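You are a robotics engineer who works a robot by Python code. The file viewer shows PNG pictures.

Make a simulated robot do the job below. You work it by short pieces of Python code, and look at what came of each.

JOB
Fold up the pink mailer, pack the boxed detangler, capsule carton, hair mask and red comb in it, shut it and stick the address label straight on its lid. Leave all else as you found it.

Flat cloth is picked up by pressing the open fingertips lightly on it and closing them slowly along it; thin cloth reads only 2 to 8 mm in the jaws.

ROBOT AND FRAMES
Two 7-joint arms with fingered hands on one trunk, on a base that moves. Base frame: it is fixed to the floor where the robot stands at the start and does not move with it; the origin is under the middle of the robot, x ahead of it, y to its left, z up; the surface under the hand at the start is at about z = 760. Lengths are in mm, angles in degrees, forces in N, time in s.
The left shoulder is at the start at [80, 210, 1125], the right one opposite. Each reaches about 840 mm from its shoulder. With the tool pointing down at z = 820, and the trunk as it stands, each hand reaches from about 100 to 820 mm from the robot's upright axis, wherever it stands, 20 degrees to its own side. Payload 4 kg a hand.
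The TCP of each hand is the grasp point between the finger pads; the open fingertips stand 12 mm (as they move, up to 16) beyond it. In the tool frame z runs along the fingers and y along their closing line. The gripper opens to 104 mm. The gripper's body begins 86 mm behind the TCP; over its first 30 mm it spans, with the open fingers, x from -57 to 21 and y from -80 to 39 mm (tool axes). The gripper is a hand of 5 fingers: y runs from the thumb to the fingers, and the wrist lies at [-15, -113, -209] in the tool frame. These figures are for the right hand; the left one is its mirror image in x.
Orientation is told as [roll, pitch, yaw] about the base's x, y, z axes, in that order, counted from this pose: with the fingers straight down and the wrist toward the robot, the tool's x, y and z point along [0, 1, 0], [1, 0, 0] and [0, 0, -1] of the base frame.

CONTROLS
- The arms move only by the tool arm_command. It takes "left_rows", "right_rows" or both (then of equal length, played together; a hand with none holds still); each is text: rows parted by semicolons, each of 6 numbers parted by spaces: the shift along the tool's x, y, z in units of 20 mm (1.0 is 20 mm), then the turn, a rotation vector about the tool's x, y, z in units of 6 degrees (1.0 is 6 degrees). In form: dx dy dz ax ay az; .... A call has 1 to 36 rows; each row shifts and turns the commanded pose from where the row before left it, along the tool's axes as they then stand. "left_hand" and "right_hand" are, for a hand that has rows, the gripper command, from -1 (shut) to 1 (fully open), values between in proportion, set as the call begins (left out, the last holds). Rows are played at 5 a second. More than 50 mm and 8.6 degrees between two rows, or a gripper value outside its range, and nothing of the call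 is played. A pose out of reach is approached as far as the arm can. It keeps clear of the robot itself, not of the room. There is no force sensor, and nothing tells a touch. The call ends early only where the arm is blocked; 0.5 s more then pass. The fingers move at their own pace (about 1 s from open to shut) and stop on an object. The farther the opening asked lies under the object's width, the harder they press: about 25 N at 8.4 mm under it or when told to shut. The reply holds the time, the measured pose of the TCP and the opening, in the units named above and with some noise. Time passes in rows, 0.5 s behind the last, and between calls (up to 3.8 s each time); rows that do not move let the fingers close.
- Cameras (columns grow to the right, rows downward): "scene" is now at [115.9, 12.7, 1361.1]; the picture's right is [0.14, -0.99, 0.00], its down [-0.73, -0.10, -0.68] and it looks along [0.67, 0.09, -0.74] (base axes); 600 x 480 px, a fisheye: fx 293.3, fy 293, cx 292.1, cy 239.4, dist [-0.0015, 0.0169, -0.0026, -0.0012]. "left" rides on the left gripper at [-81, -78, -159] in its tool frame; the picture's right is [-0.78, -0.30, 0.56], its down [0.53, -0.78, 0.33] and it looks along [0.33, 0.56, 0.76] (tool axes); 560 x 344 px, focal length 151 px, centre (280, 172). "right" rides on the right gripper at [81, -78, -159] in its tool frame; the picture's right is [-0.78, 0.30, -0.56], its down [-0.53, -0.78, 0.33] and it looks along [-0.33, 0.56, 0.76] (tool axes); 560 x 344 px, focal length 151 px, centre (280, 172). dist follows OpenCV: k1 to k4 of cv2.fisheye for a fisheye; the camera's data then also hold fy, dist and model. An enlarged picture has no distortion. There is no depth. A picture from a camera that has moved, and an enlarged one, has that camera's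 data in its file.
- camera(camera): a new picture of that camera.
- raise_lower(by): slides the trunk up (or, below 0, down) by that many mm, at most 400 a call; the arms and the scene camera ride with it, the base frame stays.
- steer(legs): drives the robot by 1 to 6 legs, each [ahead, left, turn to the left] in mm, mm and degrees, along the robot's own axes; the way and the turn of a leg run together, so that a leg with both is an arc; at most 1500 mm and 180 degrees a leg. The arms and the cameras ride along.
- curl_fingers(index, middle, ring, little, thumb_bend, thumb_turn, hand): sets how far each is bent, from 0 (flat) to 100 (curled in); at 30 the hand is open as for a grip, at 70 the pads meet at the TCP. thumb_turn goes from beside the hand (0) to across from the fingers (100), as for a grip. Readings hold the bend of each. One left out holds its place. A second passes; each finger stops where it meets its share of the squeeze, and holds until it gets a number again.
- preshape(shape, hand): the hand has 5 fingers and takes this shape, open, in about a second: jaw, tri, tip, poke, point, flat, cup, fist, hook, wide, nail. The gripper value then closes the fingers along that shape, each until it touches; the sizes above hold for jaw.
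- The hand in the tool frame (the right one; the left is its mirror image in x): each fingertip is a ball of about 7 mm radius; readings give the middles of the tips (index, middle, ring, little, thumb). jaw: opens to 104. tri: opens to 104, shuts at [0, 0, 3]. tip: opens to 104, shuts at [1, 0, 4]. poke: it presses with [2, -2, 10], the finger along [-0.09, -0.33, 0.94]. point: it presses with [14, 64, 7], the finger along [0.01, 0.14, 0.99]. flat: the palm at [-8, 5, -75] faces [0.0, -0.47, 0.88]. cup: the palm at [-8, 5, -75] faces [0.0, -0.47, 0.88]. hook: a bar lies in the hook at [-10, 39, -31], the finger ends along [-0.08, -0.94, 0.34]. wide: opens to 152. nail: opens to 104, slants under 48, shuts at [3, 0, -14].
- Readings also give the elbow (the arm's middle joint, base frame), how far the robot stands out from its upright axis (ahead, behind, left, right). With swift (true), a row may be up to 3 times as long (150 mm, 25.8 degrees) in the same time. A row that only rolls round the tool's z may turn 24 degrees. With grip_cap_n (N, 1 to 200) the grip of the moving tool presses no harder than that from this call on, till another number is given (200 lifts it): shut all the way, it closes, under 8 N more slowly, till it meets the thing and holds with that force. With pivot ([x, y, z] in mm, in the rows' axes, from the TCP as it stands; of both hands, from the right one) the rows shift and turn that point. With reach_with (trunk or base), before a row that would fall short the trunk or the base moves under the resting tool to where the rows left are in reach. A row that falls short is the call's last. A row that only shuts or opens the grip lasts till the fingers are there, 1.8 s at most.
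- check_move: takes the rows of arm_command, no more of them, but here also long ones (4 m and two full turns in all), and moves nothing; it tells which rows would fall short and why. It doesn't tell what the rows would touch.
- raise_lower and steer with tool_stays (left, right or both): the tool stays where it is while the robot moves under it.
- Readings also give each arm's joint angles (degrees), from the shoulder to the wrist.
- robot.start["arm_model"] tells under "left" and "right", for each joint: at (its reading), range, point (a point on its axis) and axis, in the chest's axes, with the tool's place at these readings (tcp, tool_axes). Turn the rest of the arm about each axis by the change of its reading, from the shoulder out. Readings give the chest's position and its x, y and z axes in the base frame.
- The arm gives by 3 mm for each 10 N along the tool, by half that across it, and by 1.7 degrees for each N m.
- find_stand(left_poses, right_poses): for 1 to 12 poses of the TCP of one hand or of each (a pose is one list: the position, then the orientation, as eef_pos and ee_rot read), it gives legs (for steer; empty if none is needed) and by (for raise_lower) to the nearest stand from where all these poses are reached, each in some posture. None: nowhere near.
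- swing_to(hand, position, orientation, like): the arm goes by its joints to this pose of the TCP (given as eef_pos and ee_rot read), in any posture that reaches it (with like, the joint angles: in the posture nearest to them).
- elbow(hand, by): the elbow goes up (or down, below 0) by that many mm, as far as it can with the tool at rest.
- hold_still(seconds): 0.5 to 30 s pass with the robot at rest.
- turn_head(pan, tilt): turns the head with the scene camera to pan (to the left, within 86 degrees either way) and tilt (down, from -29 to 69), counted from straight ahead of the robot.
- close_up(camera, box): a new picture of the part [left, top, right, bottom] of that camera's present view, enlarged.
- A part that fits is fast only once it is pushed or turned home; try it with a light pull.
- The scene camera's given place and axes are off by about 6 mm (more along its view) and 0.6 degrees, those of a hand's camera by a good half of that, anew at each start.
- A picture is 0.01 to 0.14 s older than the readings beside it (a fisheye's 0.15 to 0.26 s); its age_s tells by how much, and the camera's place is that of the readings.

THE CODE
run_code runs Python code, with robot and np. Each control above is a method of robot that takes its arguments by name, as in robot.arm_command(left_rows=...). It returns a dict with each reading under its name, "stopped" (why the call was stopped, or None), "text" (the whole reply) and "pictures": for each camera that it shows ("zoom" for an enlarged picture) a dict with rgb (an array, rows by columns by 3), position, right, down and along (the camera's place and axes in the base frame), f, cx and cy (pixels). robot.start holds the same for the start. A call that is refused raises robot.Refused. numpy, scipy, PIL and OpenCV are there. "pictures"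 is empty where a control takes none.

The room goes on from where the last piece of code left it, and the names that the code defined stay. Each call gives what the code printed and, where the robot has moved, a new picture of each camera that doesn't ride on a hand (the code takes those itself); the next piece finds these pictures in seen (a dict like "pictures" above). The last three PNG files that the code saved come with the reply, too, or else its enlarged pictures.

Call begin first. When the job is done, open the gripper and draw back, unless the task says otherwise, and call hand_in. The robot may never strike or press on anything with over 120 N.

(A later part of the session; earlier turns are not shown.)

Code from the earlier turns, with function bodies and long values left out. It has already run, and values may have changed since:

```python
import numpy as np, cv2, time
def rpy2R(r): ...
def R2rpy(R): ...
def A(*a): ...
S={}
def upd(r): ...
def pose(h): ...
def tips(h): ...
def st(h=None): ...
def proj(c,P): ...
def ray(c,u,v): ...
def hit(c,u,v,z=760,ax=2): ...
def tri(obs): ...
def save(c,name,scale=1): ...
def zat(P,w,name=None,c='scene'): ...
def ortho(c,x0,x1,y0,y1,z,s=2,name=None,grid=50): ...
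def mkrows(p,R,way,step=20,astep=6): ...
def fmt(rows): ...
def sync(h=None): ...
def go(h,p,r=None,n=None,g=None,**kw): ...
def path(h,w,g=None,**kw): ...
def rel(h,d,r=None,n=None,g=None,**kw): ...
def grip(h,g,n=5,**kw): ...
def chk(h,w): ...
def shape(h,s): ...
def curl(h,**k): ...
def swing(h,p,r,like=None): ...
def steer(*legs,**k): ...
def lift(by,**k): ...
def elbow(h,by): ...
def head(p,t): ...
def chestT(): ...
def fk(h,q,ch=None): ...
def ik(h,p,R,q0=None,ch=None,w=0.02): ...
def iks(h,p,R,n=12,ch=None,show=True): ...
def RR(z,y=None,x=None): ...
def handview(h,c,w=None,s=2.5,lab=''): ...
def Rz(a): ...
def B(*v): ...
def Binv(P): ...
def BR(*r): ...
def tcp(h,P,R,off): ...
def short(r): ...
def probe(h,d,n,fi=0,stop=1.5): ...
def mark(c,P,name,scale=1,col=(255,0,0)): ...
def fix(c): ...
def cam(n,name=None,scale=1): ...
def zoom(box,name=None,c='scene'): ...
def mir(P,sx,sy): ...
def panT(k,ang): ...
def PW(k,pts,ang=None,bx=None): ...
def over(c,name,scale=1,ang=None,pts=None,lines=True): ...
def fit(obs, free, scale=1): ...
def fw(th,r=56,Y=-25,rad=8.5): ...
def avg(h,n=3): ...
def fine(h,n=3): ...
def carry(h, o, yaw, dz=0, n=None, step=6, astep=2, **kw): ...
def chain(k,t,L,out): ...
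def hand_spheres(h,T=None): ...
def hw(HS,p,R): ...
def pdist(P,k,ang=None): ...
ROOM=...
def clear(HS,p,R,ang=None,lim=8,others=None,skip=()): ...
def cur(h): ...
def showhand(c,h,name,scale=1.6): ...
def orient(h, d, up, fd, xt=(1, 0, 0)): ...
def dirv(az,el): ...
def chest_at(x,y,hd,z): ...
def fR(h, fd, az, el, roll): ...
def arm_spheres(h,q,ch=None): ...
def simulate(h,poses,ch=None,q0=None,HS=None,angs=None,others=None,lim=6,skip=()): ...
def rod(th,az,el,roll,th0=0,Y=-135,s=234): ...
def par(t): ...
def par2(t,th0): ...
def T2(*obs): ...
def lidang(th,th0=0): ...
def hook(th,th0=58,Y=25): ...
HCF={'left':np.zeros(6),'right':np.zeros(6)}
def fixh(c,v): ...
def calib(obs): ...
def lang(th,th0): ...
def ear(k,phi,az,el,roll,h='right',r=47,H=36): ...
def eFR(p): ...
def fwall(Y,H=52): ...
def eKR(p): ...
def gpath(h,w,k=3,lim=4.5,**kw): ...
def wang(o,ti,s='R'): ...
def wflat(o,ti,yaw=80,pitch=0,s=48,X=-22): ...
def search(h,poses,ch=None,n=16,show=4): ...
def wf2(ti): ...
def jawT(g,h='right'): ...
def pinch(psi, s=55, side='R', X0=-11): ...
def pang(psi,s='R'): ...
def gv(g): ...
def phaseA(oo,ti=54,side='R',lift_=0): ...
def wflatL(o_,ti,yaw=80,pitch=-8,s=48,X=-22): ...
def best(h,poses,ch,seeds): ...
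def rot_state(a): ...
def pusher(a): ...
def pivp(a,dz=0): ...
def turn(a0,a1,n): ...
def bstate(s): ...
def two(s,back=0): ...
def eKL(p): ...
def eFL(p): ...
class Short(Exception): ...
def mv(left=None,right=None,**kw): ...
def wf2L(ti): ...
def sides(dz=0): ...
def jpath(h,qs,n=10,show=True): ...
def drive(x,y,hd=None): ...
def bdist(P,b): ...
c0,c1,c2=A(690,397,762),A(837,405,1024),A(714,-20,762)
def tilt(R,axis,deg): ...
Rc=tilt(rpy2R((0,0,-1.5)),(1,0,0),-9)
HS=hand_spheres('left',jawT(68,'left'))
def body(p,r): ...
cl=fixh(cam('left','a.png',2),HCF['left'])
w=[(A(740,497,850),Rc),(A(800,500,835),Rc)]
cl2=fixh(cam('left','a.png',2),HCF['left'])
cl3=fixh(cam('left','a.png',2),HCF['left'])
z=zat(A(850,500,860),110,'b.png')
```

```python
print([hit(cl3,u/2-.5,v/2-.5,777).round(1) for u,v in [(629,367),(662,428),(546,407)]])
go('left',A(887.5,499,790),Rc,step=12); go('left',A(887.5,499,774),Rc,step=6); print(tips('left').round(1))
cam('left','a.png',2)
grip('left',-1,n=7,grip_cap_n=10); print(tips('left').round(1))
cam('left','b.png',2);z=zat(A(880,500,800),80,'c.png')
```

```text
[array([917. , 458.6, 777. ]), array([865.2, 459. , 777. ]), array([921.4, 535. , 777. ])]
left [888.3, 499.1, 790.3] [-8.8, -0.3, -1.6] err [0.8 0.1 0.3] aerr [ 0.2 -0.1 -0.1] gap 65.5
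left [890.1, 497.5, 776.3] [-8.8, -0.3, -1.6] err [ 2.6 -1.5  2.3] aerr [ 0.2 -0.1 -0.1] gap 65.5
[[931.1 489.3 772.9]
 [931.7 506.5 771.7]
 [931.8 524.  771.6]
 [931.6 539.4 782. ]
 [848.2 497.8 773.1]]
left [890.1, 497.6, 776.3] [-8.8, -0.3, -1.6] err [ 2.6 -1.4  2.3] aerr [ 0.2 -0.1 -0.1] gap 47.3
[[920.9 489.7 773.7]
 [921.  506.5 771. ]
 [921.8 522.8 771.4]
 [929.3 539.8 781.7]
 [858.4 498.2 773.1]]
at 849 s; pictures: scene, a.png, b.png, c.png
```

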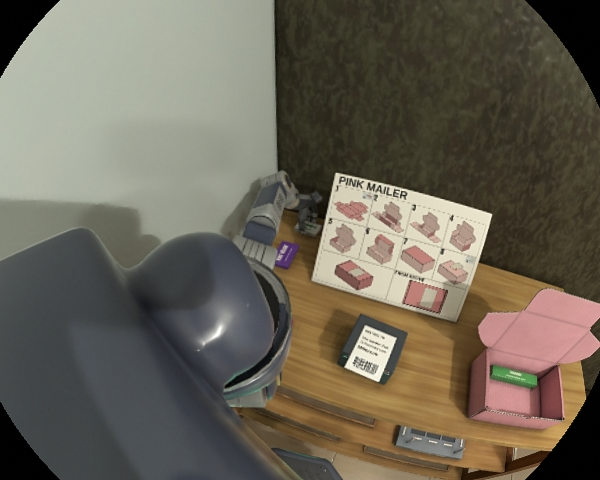

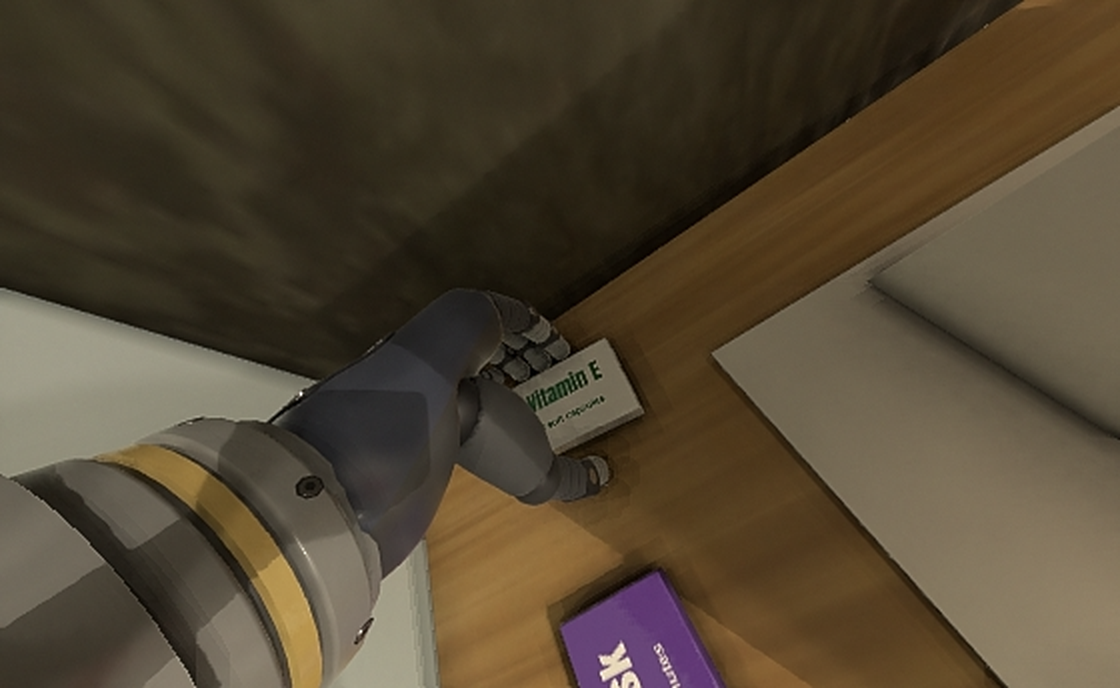

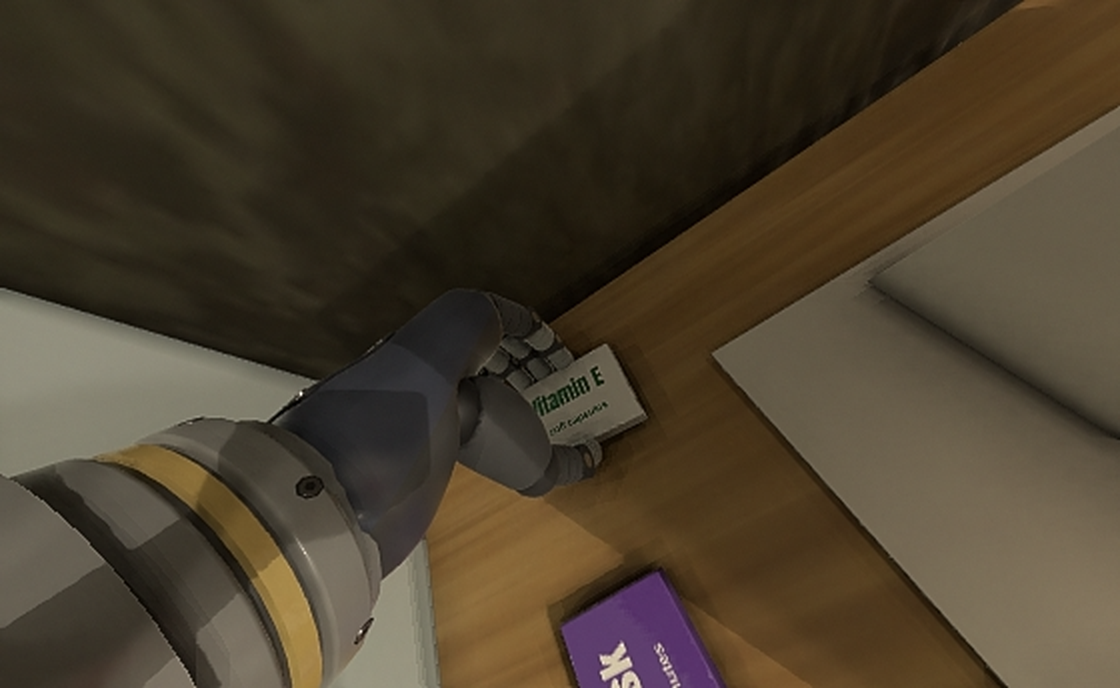

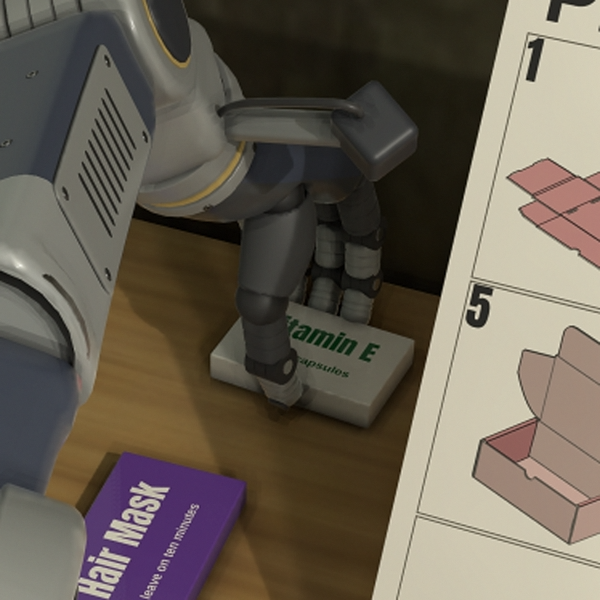

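```python
grip('left',gv(58),n=3); rel('left',(0,0,-3),n=2); grip('left',-1,n=6); print(tips('left').round(1))
rel('left',(0,0,20),step=7); go('left',A(885,501,825),Rc,step=15)
cam('left','a.png',2)
path('left',[(A(800,501,835),Rc),(A(730,497,850),Rc)],step=18)
path('left',[(A(660,450,870),(-9,0,-8)),(A(600,330,905),(-9,0,-20))],step=20)
cam('left','b.png',2); st('left')
```

```text
left [890.1, 497.6, 776.3] [-8.8, -0.3, -1.6] err [ 2.6 -1.4  2.3] aerr [ 0.2 -0.1 -0.1] gap 57.3
left [888.3, 497.5, 773.8] [-8.7, -0.4, -1.7] err [ 0.8 -1.5  2.8] aerr [ 0.3 -0.2 -0.2] gap 57.0
left [888.5, 497.3, 773.4] [-8.7, -0.4, -1.7] err [ 1.  -1.7  2.4] aerr [ 0.3 -0.2 -0.2] gap 45.9
[[918.1 490.2 770.3]
 [917.9 506.8 769.2]
 [917.8 524.1 769.6]
 [916.1 539.4 779.1]
 [856.4 497.4 770.2]]
left [888.2, 497.8, 792.0] [-8.7, -0.2, -1.5] err [ 0.7 -1.2  1. ] aerr [ 0.3  0.  -0. ] gap 45.8
left [886.2, 500.4, 827.2] [-8.7, -0.2, -1.5] err [ 1.2 -0.6  2.2] aerr [ 0.3  0.  -0. ] gap 45.8
left [732.0, 495.0, 850.7] [-8.7, -0.3, -1.6] err [ 2.  -2.   0.7] aerr [ 0.3 -0.1 -0.1] gap 45.4
left [603.4, 330.3, 907.9] [-8.8, 0.3, -20.2] err [3.4 0.3 2.9] aerr [ 0.3  0.2 -0.2] gap 45.4
left [603.4, 330.3, 907.9] [-8.8, 0.3, -20.2] gap 45.4 q [81.2, 25.5, -31.4, 120.6, 42.0, -107.2, -7.4] elb [334.9, 412.3, 864.6]
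t 860.0 stopped None base [88.1, 189.1, -33.5] chest [87.4, 188.0, 1146.2]
at 860 s; pictures: scene, a.png, b.png
```

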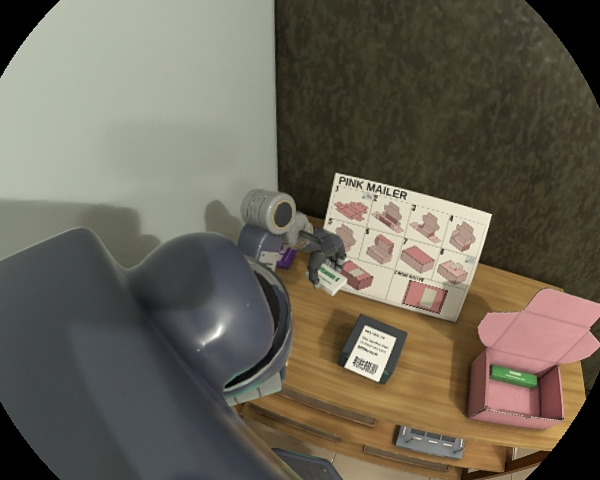

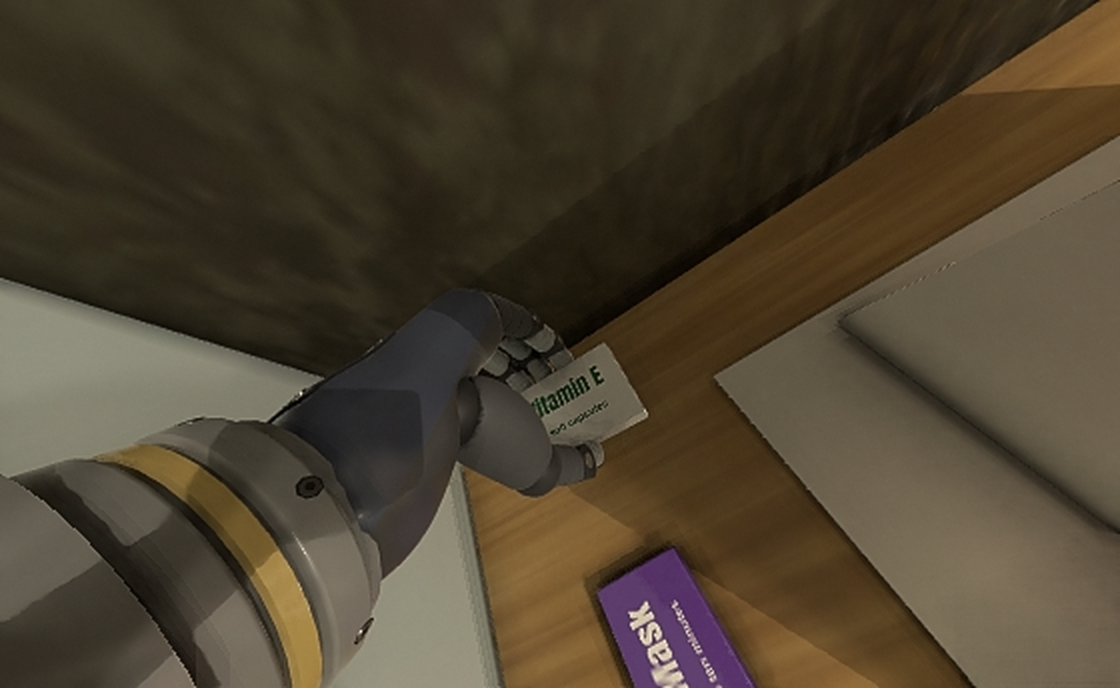

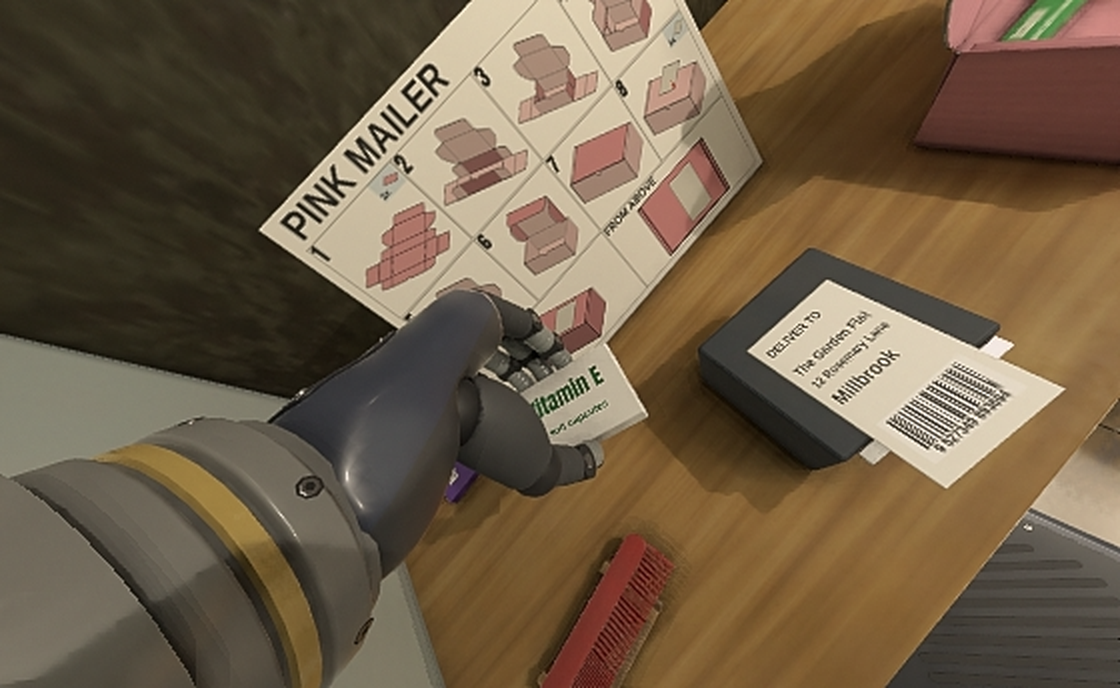

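```python
drive(45,0)
del ROOM['carton']
HS=hand_spheres('left')
Rp=tilt(BR(0,0,0),B(1,0,0)-B(0,0,0),-9)
W=[(A(510,0,905),(-9,0,-15)),(B(-15,-20,140),Rp),(B(-12,-52,100),Rp),(B(-12,-52,16),Rp)]
simulate('left',W,q0=A(S['left_joint angles']),HS=HS,lim=20,skip=('table','base'))
print(clear(hand_spheres('left',jawT(60,'left')),*W[-1],None,20,skip=('table','base')))
chk('left',W)
```

```text
left [557.8, 140.3, 907.8] [-8.8, 0.4, -19.9] gap 45.2 q [81.2, 25.5, -31.4, 120.6, 42.0, -107.2, -7.3] elb [292.3, 220.9, 871.3]
right [169.7, -430.4, 958.2] [-0.2, -34.9, -23.0] gap 0.2 q [64.3, -10.3, 3.4, 141.0, 68.9, -92.3, -47.9] elb [0.7, -147.2, 853.7]
t 862.0 stopped None base [42.7, -0.5, -33.0] chest [42.7, -1.6, 1145.7]
0 e0 mg9 [60, 18, -47, 133, 16, -106, 21] elb [288. 181. 857.] wr [ 413.   75. 1109.] [] []
1 e0 mg5 [7, 45, -47, 97, -2, -110, 75] elb [408.  55. 923.] wr [ 408. -185. 1104.] [] []
2 e0 mg13 [3, 44, -48, 88, -3, -102, 79] elb [401.  46. 920.] wr [ 413. -217. 1064.] [] []
3 e0 mg25 [5, 35, -52, 81, -8, -90, 83] elb [374.  69. 895.] wr [ 413. -217.  980.] ['F-thumb0 8', 'det-mid1 -1', 'det-ring1 4', 'det-idx1 6', 'det-lit1 11'] []
['F-thumb0 8', 'det-mid1 -4', 'det-ring1 -1', 'det-idx1 3', 'det-lit1 3']
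every row is in reach
left fingertips at the last pose, as now bent (base frame): [[558.0, -261.0, 773.0], [556.0, -245.0, 771.0], [555.0, -228.0, 771.0], [552.0, -212.0, 781.0], [496.0, -259.0, 773.0]]
at 862 s; pictures: scene
```

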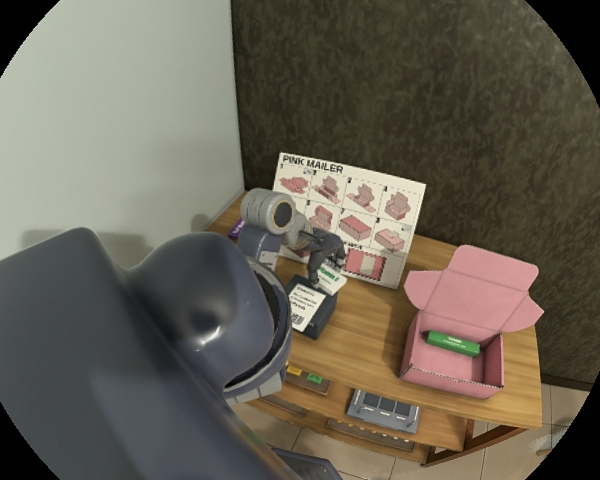

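```python
ROOM['label']=(A(502,178,839),A(57,38,2),-3.4)
path('left',W[:2],step=20); st('left')
go('left',B(-15,-52,110),Rp,step=15); fine('left')
head(15,52)
z=zat(B(0,0,50),170,'a.png'); over(z,'a.png',pts=tips('left'))
cl=fixh(cam('left'),HCF['left']); over(cl,'b.png',2)
```

```text
left [522.9, -224.5, 900.2] [-9.0, -0.1, 3.1] err [-1.3  1.4  0.2] aerr [ 0.  -0.1 -0.3] gap 45.2
left [522.9, -224.5, 900.2] [-9.0, -0.1, 3.1] gap 45.2 q [8.2, 45.0, -49.1, 97.7, -0.6, -110.5, 76.0] elb [414.3, 60.5, 926.9]
t 866.5 stopped None base [42.7, -0.6, -33.0] chest [42.3, -3.0, 1146.2]
left [523.2, -259.7, 869.5] [-9.2, -0.1, 3.2] err [-2.9 -1.9 -0.5] aerr [-0.2 -0.1 -0.2] gap 44.9
left [527.2, -256.2, 869.5] [-8.9, 0.0, 3.5] err [ 1.1  1.6 -0.5] aerr [0.1 0.  0.1] gap 44.4
at 872 s; pictures: scene, a.png, b.png
```

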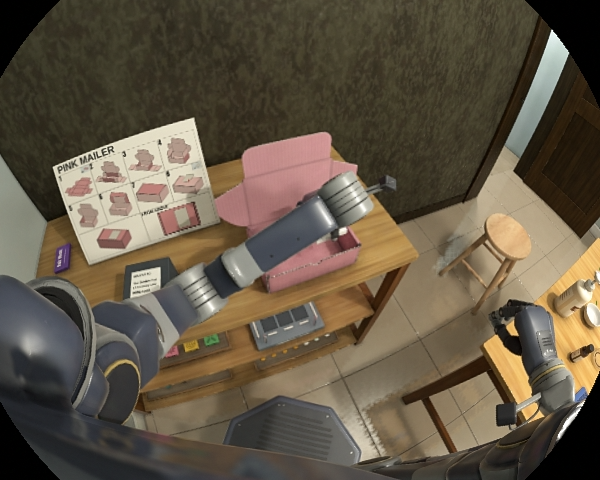

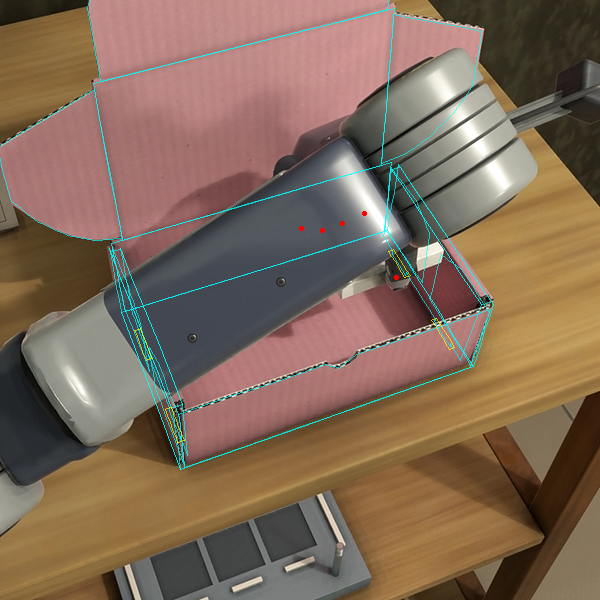

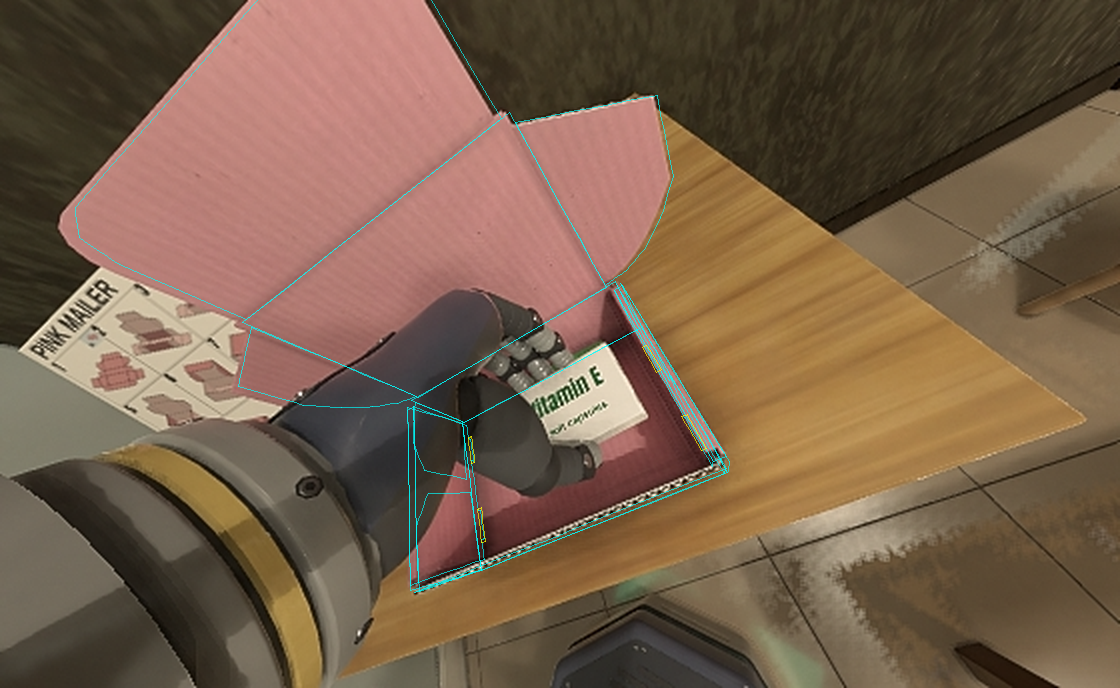

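```python
go('left',B(-15,-50,35),Rp,step=12); go('left',B(-15,-50,17),Rp,step=6)
grip('left',gv(58),n=4)
go('left',B(-14,-50,50),Rp,step=10); go('left',B(-14,-45,135),Rp,step=20)
cl=fixh(cam('left'),HCF['left']); over(cl,'b.png',2)
path('left',[(A(500,0,915),(0,0,-15)),(A(540,130,915),(0,0,-20))],step=25)
z=zat(B(0,0,50),170,'a.png'); over(z,'a.png')
```

```text
left [526.9, -253.4, 795.7] [-8.9, 0.0, 3.5] err [0.9 2.4 0.7] aerr [0.1 0.  0.1] gap 45.2
left [528.8, -254.6, 777.6] [-8.9, 0.0, 3.5] err [2.8 1.2 0.6] aerr [0.1 0.  0.1] gap 45.2
left [528.8, -254.5, 778.0] [-8.9, 0.0, 3.5] err [2.8 1.3 1. ] aerr [0.1 0.  0.1] gap 57.3
left [527.6, -252.9, 811.6] [-8.9, 0.0, 3.5] err [0.6 2.8 1.6] aerr [0.1 0.  0.1] gap 58.0
left [525.7, -248.6, 896.9] [-8.9, 0.0, 3.5] err [-1.   2.2  1.9] aerr [0.1 0.  0.1] gap 58.0
left [541.0, 130.6, 917.9] [0.1, 0.2, -20.0] err [1.  0.6 2.9] aerr [ 0.2  0.2 -0. ] gap 58.0
at 882 s; pictures: scene, b.png, a.png
```

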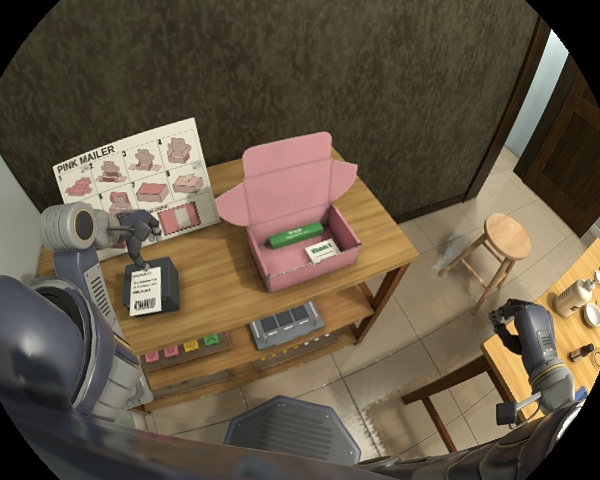

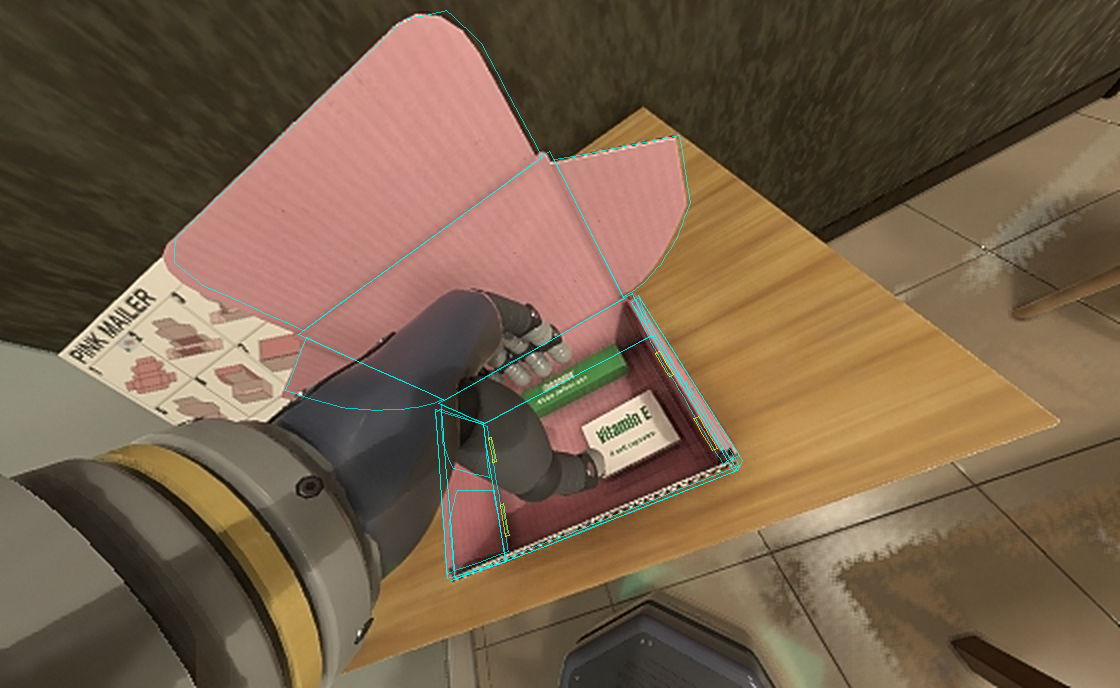

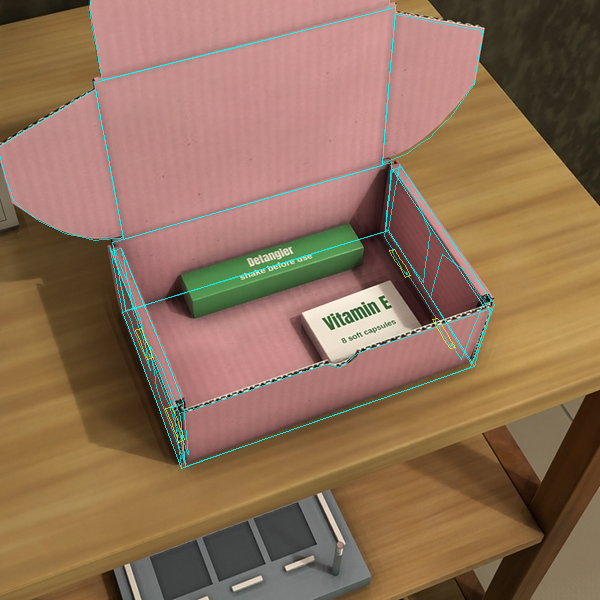

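```python
print([Binv(hit(z,*uv,779)).round(0)[:2] for uv in [(302,311),(390,280)]])
ROOM['carton']=(B(-13,-52,10.5),A(25,39,8.5),3.4)
drive(80,170)
shape('left','wide'); 
def gw(g): return float(np.clip(g/76-1,-1,1))
grip('left',gw(118),n=4); print(S['left_fingertips'])
grip('left',gw(100),n=4); print(S['left_fingertips'])
grip('left',gw(120),n=4)
Rm=rpy2R((0,0,7.2));HS=hand_spheres('left')
W=[(A(660,450,870),(0,0,0)),(A(742,503,830),Rm),(A(742,503,770),Rm)]
simulate('left',W,q0=A(S['left_joint angles']),HS=HS,lim=40,skip=('table','base'))
```

```text
[array([ 10., -10.]), array([ 13., -86.])]
left [578.6, 300.6, 916.2] [0.1, 0.2, -20.0] gap 58.0 q [81.7, 25.5, -39.0, 128.9, 33.6, -109.2, -4.9] elb [328.9, 397.2, 871.7]
right [207.1, -260.0, 959.6] [-0.3, -34.9, -22.9] gap 0.2 q [64.3, -10.3, 3.4, 141.0, 68.9, -92.3, -47.9] elb [40.1, 18.7, 855.4]
t 884.4 stopped None base [80.4, 167.3, -33.2] chest [80.7, 168.1, 1147.0]
left [578.8, 299.4, 915.6] [0.1, 0.2, -20.0] err [ 0.2 -1.2 -0.6] aerr [0. 0. 0.] gap 117.3
[[-6.0, 65.0, -1.2], [11.4, 65.9, -0.4], [28.7, 65.7, -3.7], [42.6, 63.9, -24.2], [-0.3, -65.8, -2.0]]
left [578.8, 299.4, 915.6] [0.1, 0.2, -20.0] err [ 0.2 -1.2 -0.6] aerr [0. 0. 0.] gap 100.6
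[[-6.3, 54.9, 3.4], [11.2, 57.5, 3.2], [27.4, 58.8, 0.1], [43.0, 55.8, -19.2], [-0.2, -57.9, 1.7]]
left [578.8, 299.4, 915.6] [0.1, 0.2, -20.0] err [ 0.2 -1.2 -0.6] aerr [0. 0. 0.] gap 117.4
0 e0 mg18 [89, 30, -33, 104, 28, -92, -11] elb [327. 418. 880.] wr [ 547.  465. 1079.] [] []
1 e0 mg25 [82, 39, -32, 80, 26, -76, -8] elb [367. 440. 904.] wr [ 628.  504. 1039.] [] []
2 e0 mg24 [83, 34, -33, 75, 25, -67, -11] elb [352. 424. 890.] wr [628. 504. 979.] ['mask-idx2 6', 'mask-midT 9', 'mask-ring2 10', 'mask-thumbT 10', 'mask-litT 16'] []
at 890 s; pictures: scene
```

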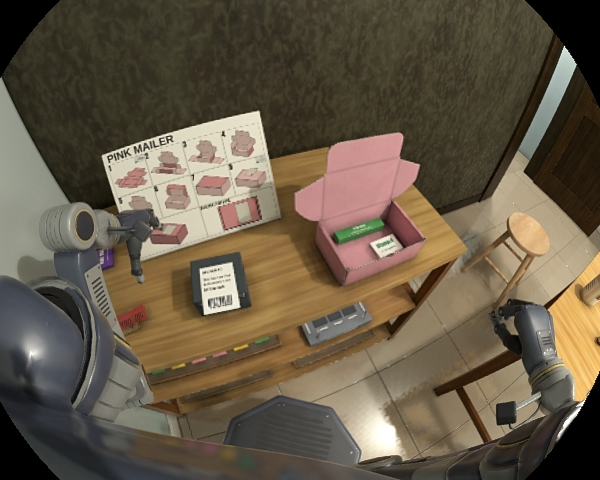

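```python
path('left',[W[0],(A(742,502,815),Rm)],step=20); fine('left'); st('left')
head(60,42)
cl=fixh(cam('left'),HCF['left'])
Mc=lambda c,yaw,hx,hy,z:[A(c[0],c[1],z)+Rz(yaw)@A(a*hx,b*hy,0) for a in(1,-1) for b in(1,-1)]
mark(cl,Mc((742,507),7.2,50,28,774),'a.png',2)
z=zat(A(742,505,800),90); mark(z,np.r_[Mc((742,507),7.2,50,28,774),tips('left')],'b.png')
```

```text
left [742.9, 501.6, 814.9] [0.0, -0.1, 7.3] err [ 0.9 -0.4 -0.1] aerr [ 0.  -0.1  0.1] gap 117.4
left [741.9, 501.3, 816.4] [0.0, -0.1, 7.3] err [-0.1 -0.7  1.4] aerr [ 0.  -0.1  0.1] gap 117.2
left [741.9, 501.3, 816.4] [0.0, -0.1, 7.3] gap 117.2 q [82.4, 37.1, -31.1, 80.1, 25.1, -75.1, -8.5] elb [363.6, 430.8, 894.5]
t 895.7 stopped None base [80.4, 167.3, -33.2] chest [81.1, 167.3, 1147.8]
at 897 s; pictures: scene, a.png, b.png
```

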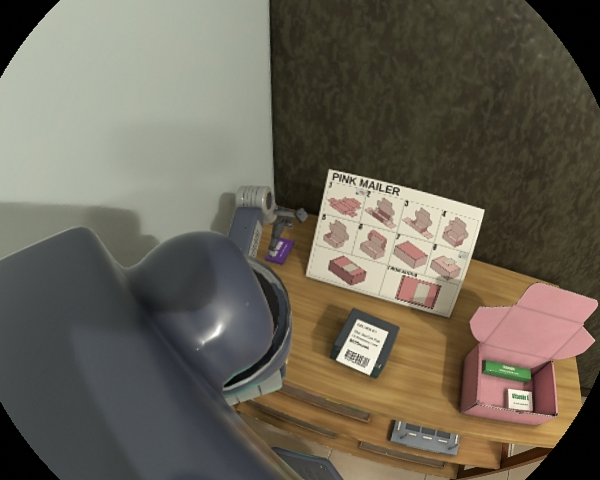

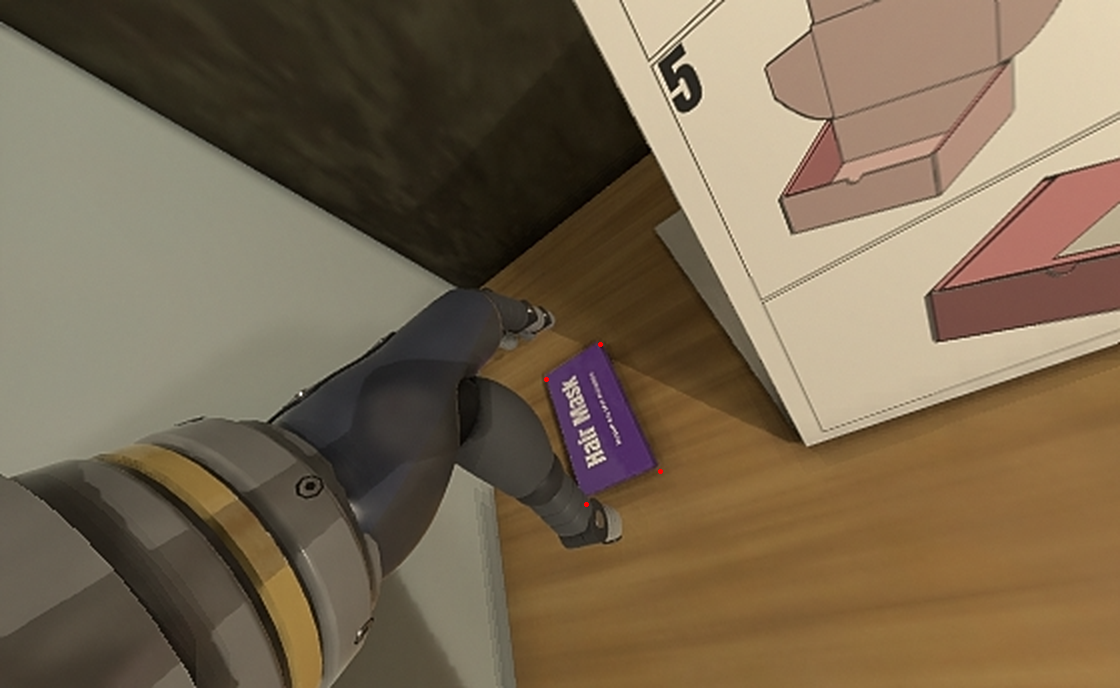

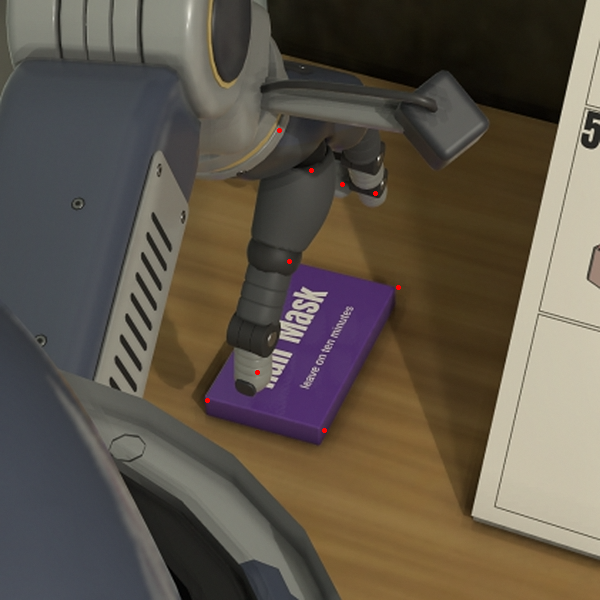

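```python
go('left',A(743,503,785),Rm,step=12); go('left',A(743,503,769.5),Rm,step=6); print(tips('left').round(1))
grip('left',-1,n=7,grip_cap_n=8); print(tips('left').round(1))
cam('left','a.png',2)
rel('left',(0,0,20),step=7); rel('left',(0,0,30),step=12)
cam('left','b.png',2);z=zat(A(742,505,800),90,'c.png')
```

```text
left [741.5, 503.9, 786.4] [0.0, -0.1, 7.3] err [-1.5  0.9  1.4] aerr [ 0.  -0.1  0.1] gap 117.3
left [742.4, 502.3, 769.2] [0.0, -0.1, 7.3] err [-0.6 -0.7 -0.3] aerr [ 0.  -0.1  0.1] gap 117.2
[[807.2 504.8 769. ]
 [806.9 521.9 769.5]
 [806.2 538.  772.6]
 [802.4 552.6 794.1]
 [675.4 493.7 772.8]]
left [742.4, 504.5, 771.9] [0.0, 0.0, 7.3] err [-0.6  1.5  2.4] aerr [-0.  -0.   0.1] gap 96.4
[[798.1 506.  768.5]
 [796.  522.6 767.5]
 [794.  539.4 771.8]
 [786.5 553.3 787.7]
 [686.5 497.7 769. ]]
left [741.5, 504.1, 789.9] [0.0, -0.1, 7.3] err [-1.5  1.1  0.4] aerr [ 0.  -0.1  0.1] gap 96.4
left [743.3, 503.2, 821.4] [0.0, -0.1, 7.3] err [0.3 0.2 1.9] aerr [ 0.  -0.1  0.1] gap 96.8
at 905 s; pictures: scene, a.png, b.png, c.png
```

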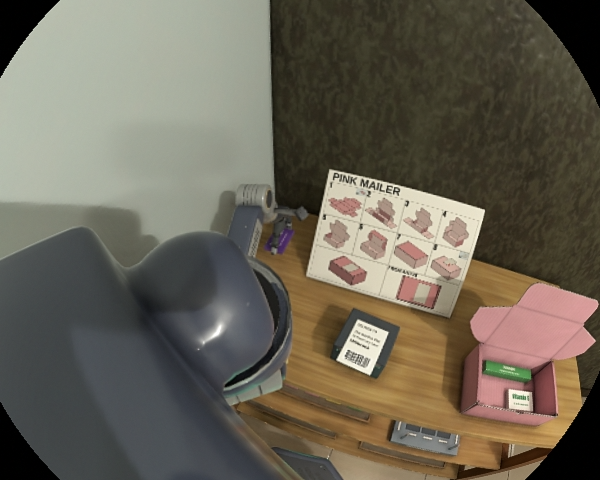

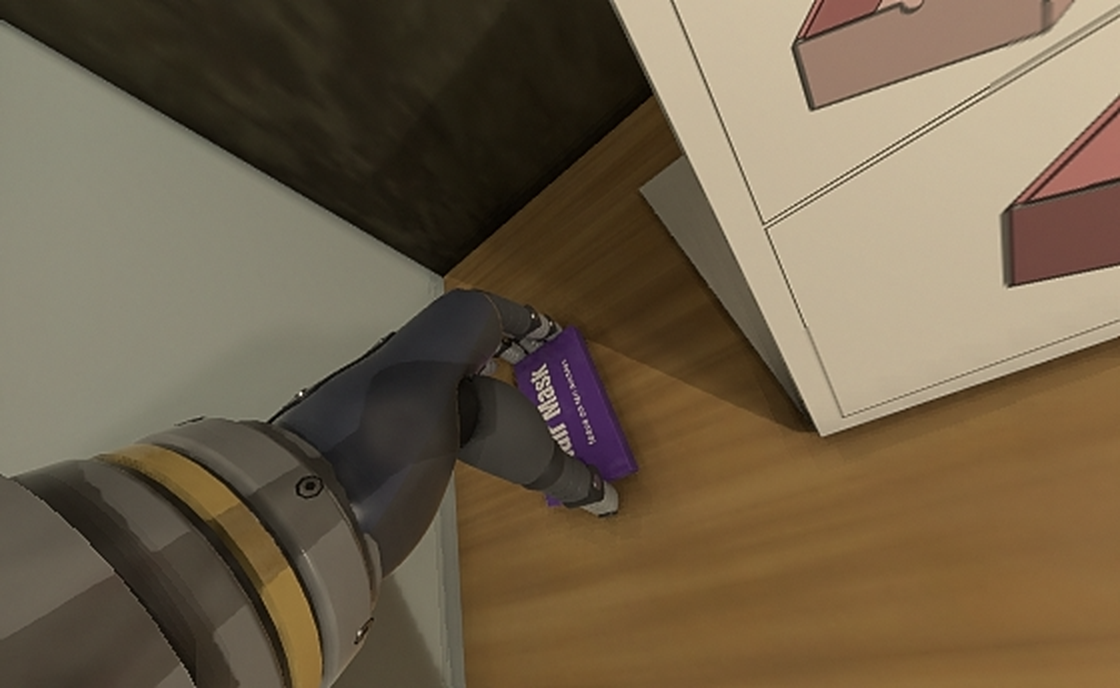

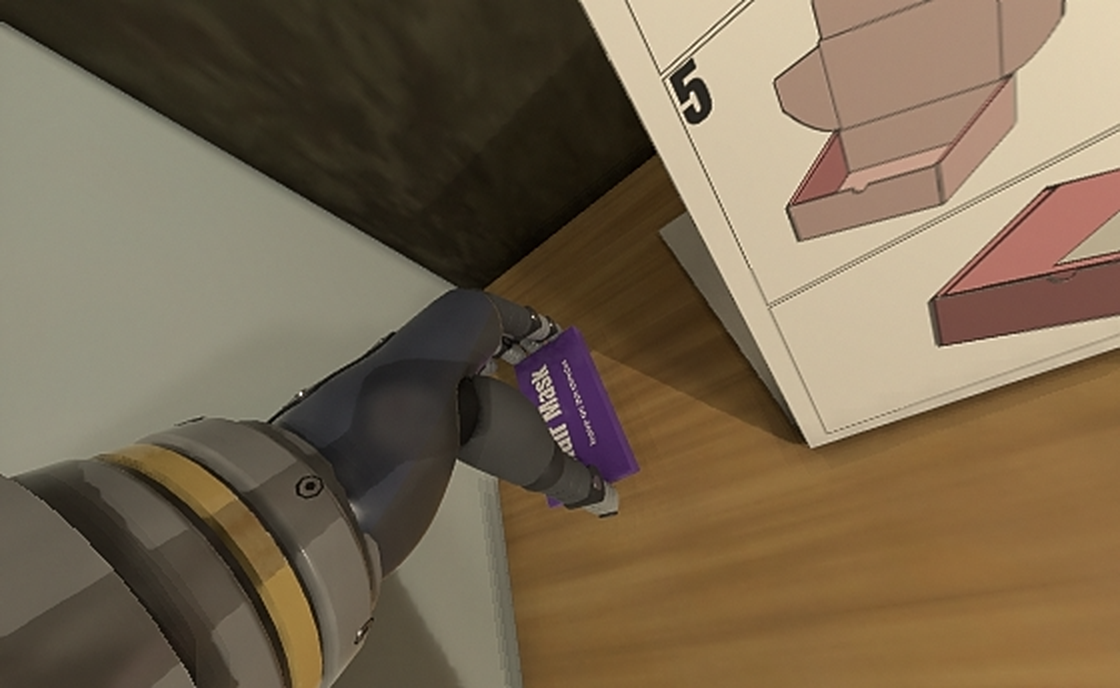

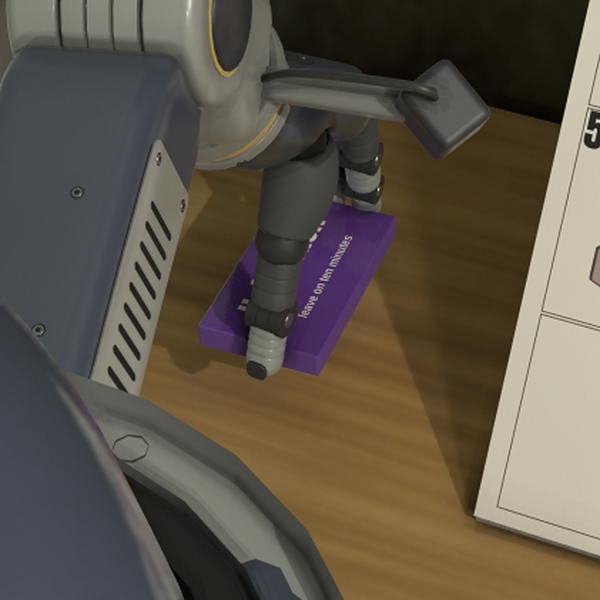

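```python
del ROOM['mask']
HS=hand_spheres('left')
W=[(A(660,450,870),(0,0,-5)),(A(590,320,900),(0,0,-25)),(A(540,150,900),(0,0,-50)),(A(500,18,880),(0,0,-72)),(A(500,18,772),(0,0,-72))]
simulate('left',W,q0=A(S['left_joint angles']),HS=HS,lim=30,skip=('table','base'))
print(clear(hand_spheres('left',jawT(72,'left')),A(500,18,772),rpy2R((0,0,18)),None,40))
r=chk('left',W)
if 'every row' in r['text']:
    path('left',W[:4],step=20); fine('left'); st('left')
```

```text
0 e0 mg17 [90, 31, -32, 103, 32, -92, -16] elb [328. 422. 881.] wr [ 548.  475. 1079.] [] []
1 e0 mg10 [86, 24, -39, 123, 38, -105, -15] elb [315. 394. 867.] wr [ 494.  382. 1109.] [] []
2 e0 mg12 [65, 25, -51, 128, 36, -103, -6] elb [348. 372. 869.] wr [ 479.  247. 1109.] [] []
3 e0 mg23 [42, 32, -57, 116, 37, -92, -4] elb [404. 339. 887.] wr [ 479.  131. 1089.] [] []
4 e0 mg37 [51, 10, -61, 107, 25, -78, -24] elb [296. 329. 850.] wr [479. 131. 981.] [] []
['table-midT -1', 'table-idxT -1', 'table-thumbT 0', 'table-ringT 3', 'table-litT 19', 'disp-lit1 38']
every row is in reach
left fingertips at the last pose, as now bent (base frame): [[510.0, -36.0, 768.0], [525.0, -30.0, 768.0], [542.0, -25.0, 772.0], [555.0, -16.0, 787.0], [481.0, 73.0, 770.0]]
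left [498.8, 14.5, 880.1] [-0.1, 0.3, -72.1] err [-1.2 -3.5  0.1] aerr [ 0.3  0.2 -0.1] gap 96.0
left [500.3, 18.4, 879.7] [-0.2, 0.2, -72.0] err [ 0.3  0.4 -0.3] aerr [0.1 0.3 0. ] gap 96.0
left [500.3, 18.4, 879.7] [-0.2, 0.2, -72.0] gap 96.0 q [42.6, 32.3, -57.4, 117.0, 38.2, -92.9, -2.8] elb [408.7, 339.7, 884.8]
t 913.6 stopped None base [80.4, 167.3, -33.2] chest [81.0, 167.0, 1145.5]
at 914 s; pictures: scene
```

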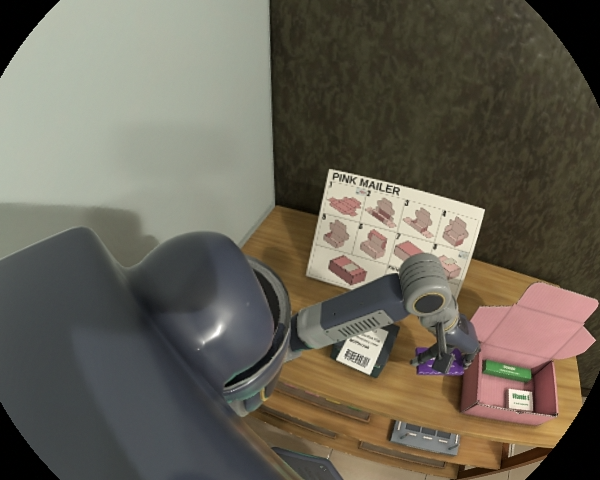

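```python
Rq=rpy2R((0,0,-72))
go('left',A(500,18,795),Rq,step=15); go('left',A(500,18,773),Rq,step=6); st('left')
grip('left',gw(118),n=4)
go('left',A(500,18,800),Rq,step=10); go('left',A(500,18,870),Rq,step=20)
shape('left','jaw'); grip('left',gv(74),n=3)
w=[(A(520,18,875),(0,0,-30)),(A(505,18,850),(0,0,18))]
simulate('left',w,q0=A(S['left_joint angles']),HS=hand_spheres('left'),lim=30)
chk('left',w); z=zat(A(500,18,780),100,'a.png'); ortho(z,420,580,-60,100,774,s=4,name='b.png',grid=20);
```

```text
left [500.4, 18.3, 796.9] [0.3, -0.2, -72.0] err [0.4 0.3 1.9] aerr [-0.1 -0.3  0. ] gap 95.5
left [501.5, 19.8, 772.6] [0.3, -0.2, -71.9] err [ 1.5  1.8 -0.4] aerr [-0.1 -0.3  0.1] gap 95.5
left [501.5, 19.8, 772.6] [0.3, -0.2, -71.9] gap 95.5 q [57.3, 11.3, -68.3, 108.4, 25.6, -77.7, -22.7] elb [299.7, 336.3, 853.6]
t 916.4 stopped None base [80.4, 167.3, -33.2] chest [80.0, 166.0, 1147.3]
left [502.0, 21.7, 771.6] [0.2, 0.0, -72.1] err [ 2.   3.7 -1.4] aerr [ 0.1 -0.2 -0.1] gap 118.7
left [499.5, 20.0, 800.6] [0.3, 0.0, -72.1] err [-0.5  2.   0.6] aerr [ 0.1 -0.3 -0.1] gap 118.7
left [499.6, 19.7, 869.5] [0.2, 0.0, -72.1] err [-0.4  1.7 -0.5] aerr [ 0.1 -0.2 -0.1] gap 118.7
left [500.1, 20.1, 869.6] [0.2, 0.0, -72.1] err [ 0.1  2.1 -0.4] aerr [ 0.1 -0.2 -0.1] gap 71.9
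0 e0 mg13 [30, 30, -58, 117, 5, -102, 37] elb [399. 308. 882.] wr [ 429.   88. 1084.] [] []
1 e0 mg2 [-41, 24, 10, 103, -45, -113, 59] elb [283. 199. 865.] wr [ 393.   -3. 1059.] [] []
every row is in reach
left fingertips at the last pose, as now bent (base frame): [[549.0, 27.0, 846.0], [544.0, 44.0, 846.0], [539.0, 59.0, 850.0], [536.0, 74.0, 864.0], [463.0, 6.0, 846.0]]
at 923 s; pictures: scene, a.png, b.png
```

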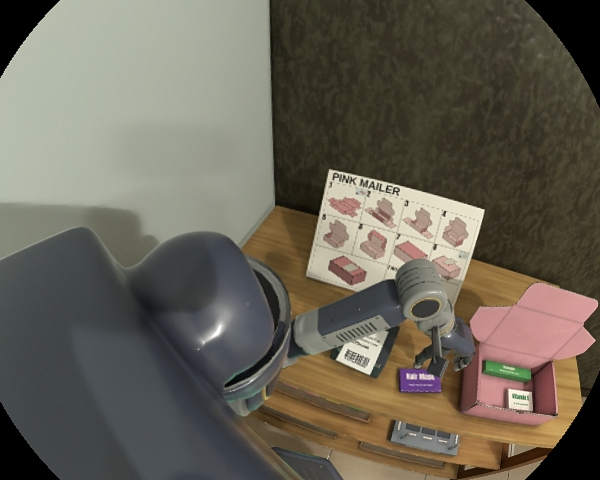

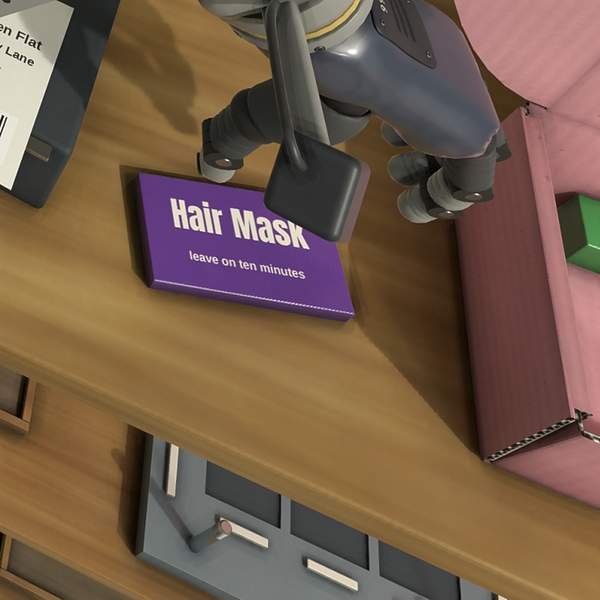

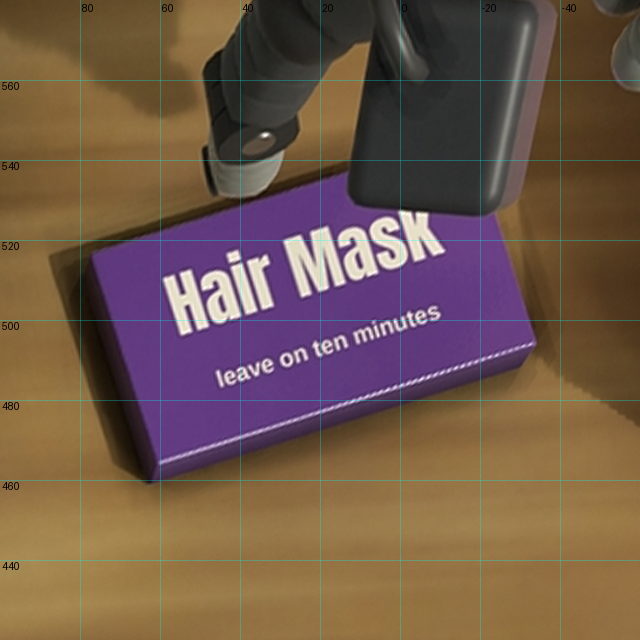

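```python
Rm=rpy2R((0,0,17.8)); pm=A(505.2,21.7,0)+Rz(17.8)@A(0,-5,0)
w=[(A(525,18,860),(0,0,-30)),(pm+A(0,0,825),Rm)]
path('left',w,step=20); fine('left'); st('left')
HS=hand_spheres('left',jawT(58,'left'))
W=[(pm+A(0,0,772),Rm),(pm+A(10,0,860),Rm),(A(520,-60,880),(0,0,10)),(B(-14,38,120),BR(0,0,0)),(B(-14,38,15),BR(0,0,0))]
simulate('left',W,q0=A(S['left_joint angles']),HS=HS,lim=20,skip=('table','base')); chk('left',W)
cl=fixh(cam('left'),HCF['left']); mark(cl,Mc((505.2,21.7),17.8,28,50,774),'a.png',2)
```

```text
left [508.6, 16.9, 823.6] [0.0, -0.4, 17.8] err [ 1.9 -0.  -1.4] aerr [ 0.1 -0.4 -0. ] gap 71.9
left [506.4, 18.8, 824.5] [0.3, 0.3, 17.9] err [-0.3  1.9 -0.5] aerr [0.2 0.4 0.1] gap 71.9
left [506.4, 18.8, 824.5] [0.3, 0.3, 17.9] gap 71.9 q [-19.3, 21.1, -16.9, 101.9, -34.3, -115.2, 69.2] elb [323.7, 231.8, 858.6]
t 928.6 stopped None base [80.4, 167.3, -33.2] chest [80.1, 165.6, 1147.4]
0 e0 mg9 [-19, 16, -17, 96, -34, -106, 75] elb [302. 253. 854.] wr [394.  -4. 981.] [] []
1 e0 mg2 [-39, 26, 10, 103, -45, -113, 57] elb [290. 190. 869.] wr [ 404.   -4. 1069.] [] []
2 e0 mg5 [-40, 37, 8, 90, -44, -110, 55] elb [303. 141. 896.] wr [ 406.  -65. 1089.] [] []
3 e0 mg15 [-43, 51, 7, 65, -41, -100, 61] elb [311.  85. 943.] wr [ 408. -160. 1089.] [] []
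4 e0 mg27 [-43, 43, 7, 57, -40, -88, 71] elb [303. 114. 915.] wr [ 408. -160.  984.] ['F-thumb0 7', 'tL-lit0 19', 'iL-lit0 19', 'det-mid1 -1', 'det-ring1 2', 'det-idx1 6', 'det-lit2 11'] []
every row is in reach
left fingertips at the last pose, as now bent (base frame): [[566.0, -170.0, 771.0], [565.0, -153.0, 771.0], [564.0, -137.0, 775.0], [565.0, -122.0, 789.0], [477.0, -169.0, 772.0]]
at 929 s; pictures: scene, a.png
```

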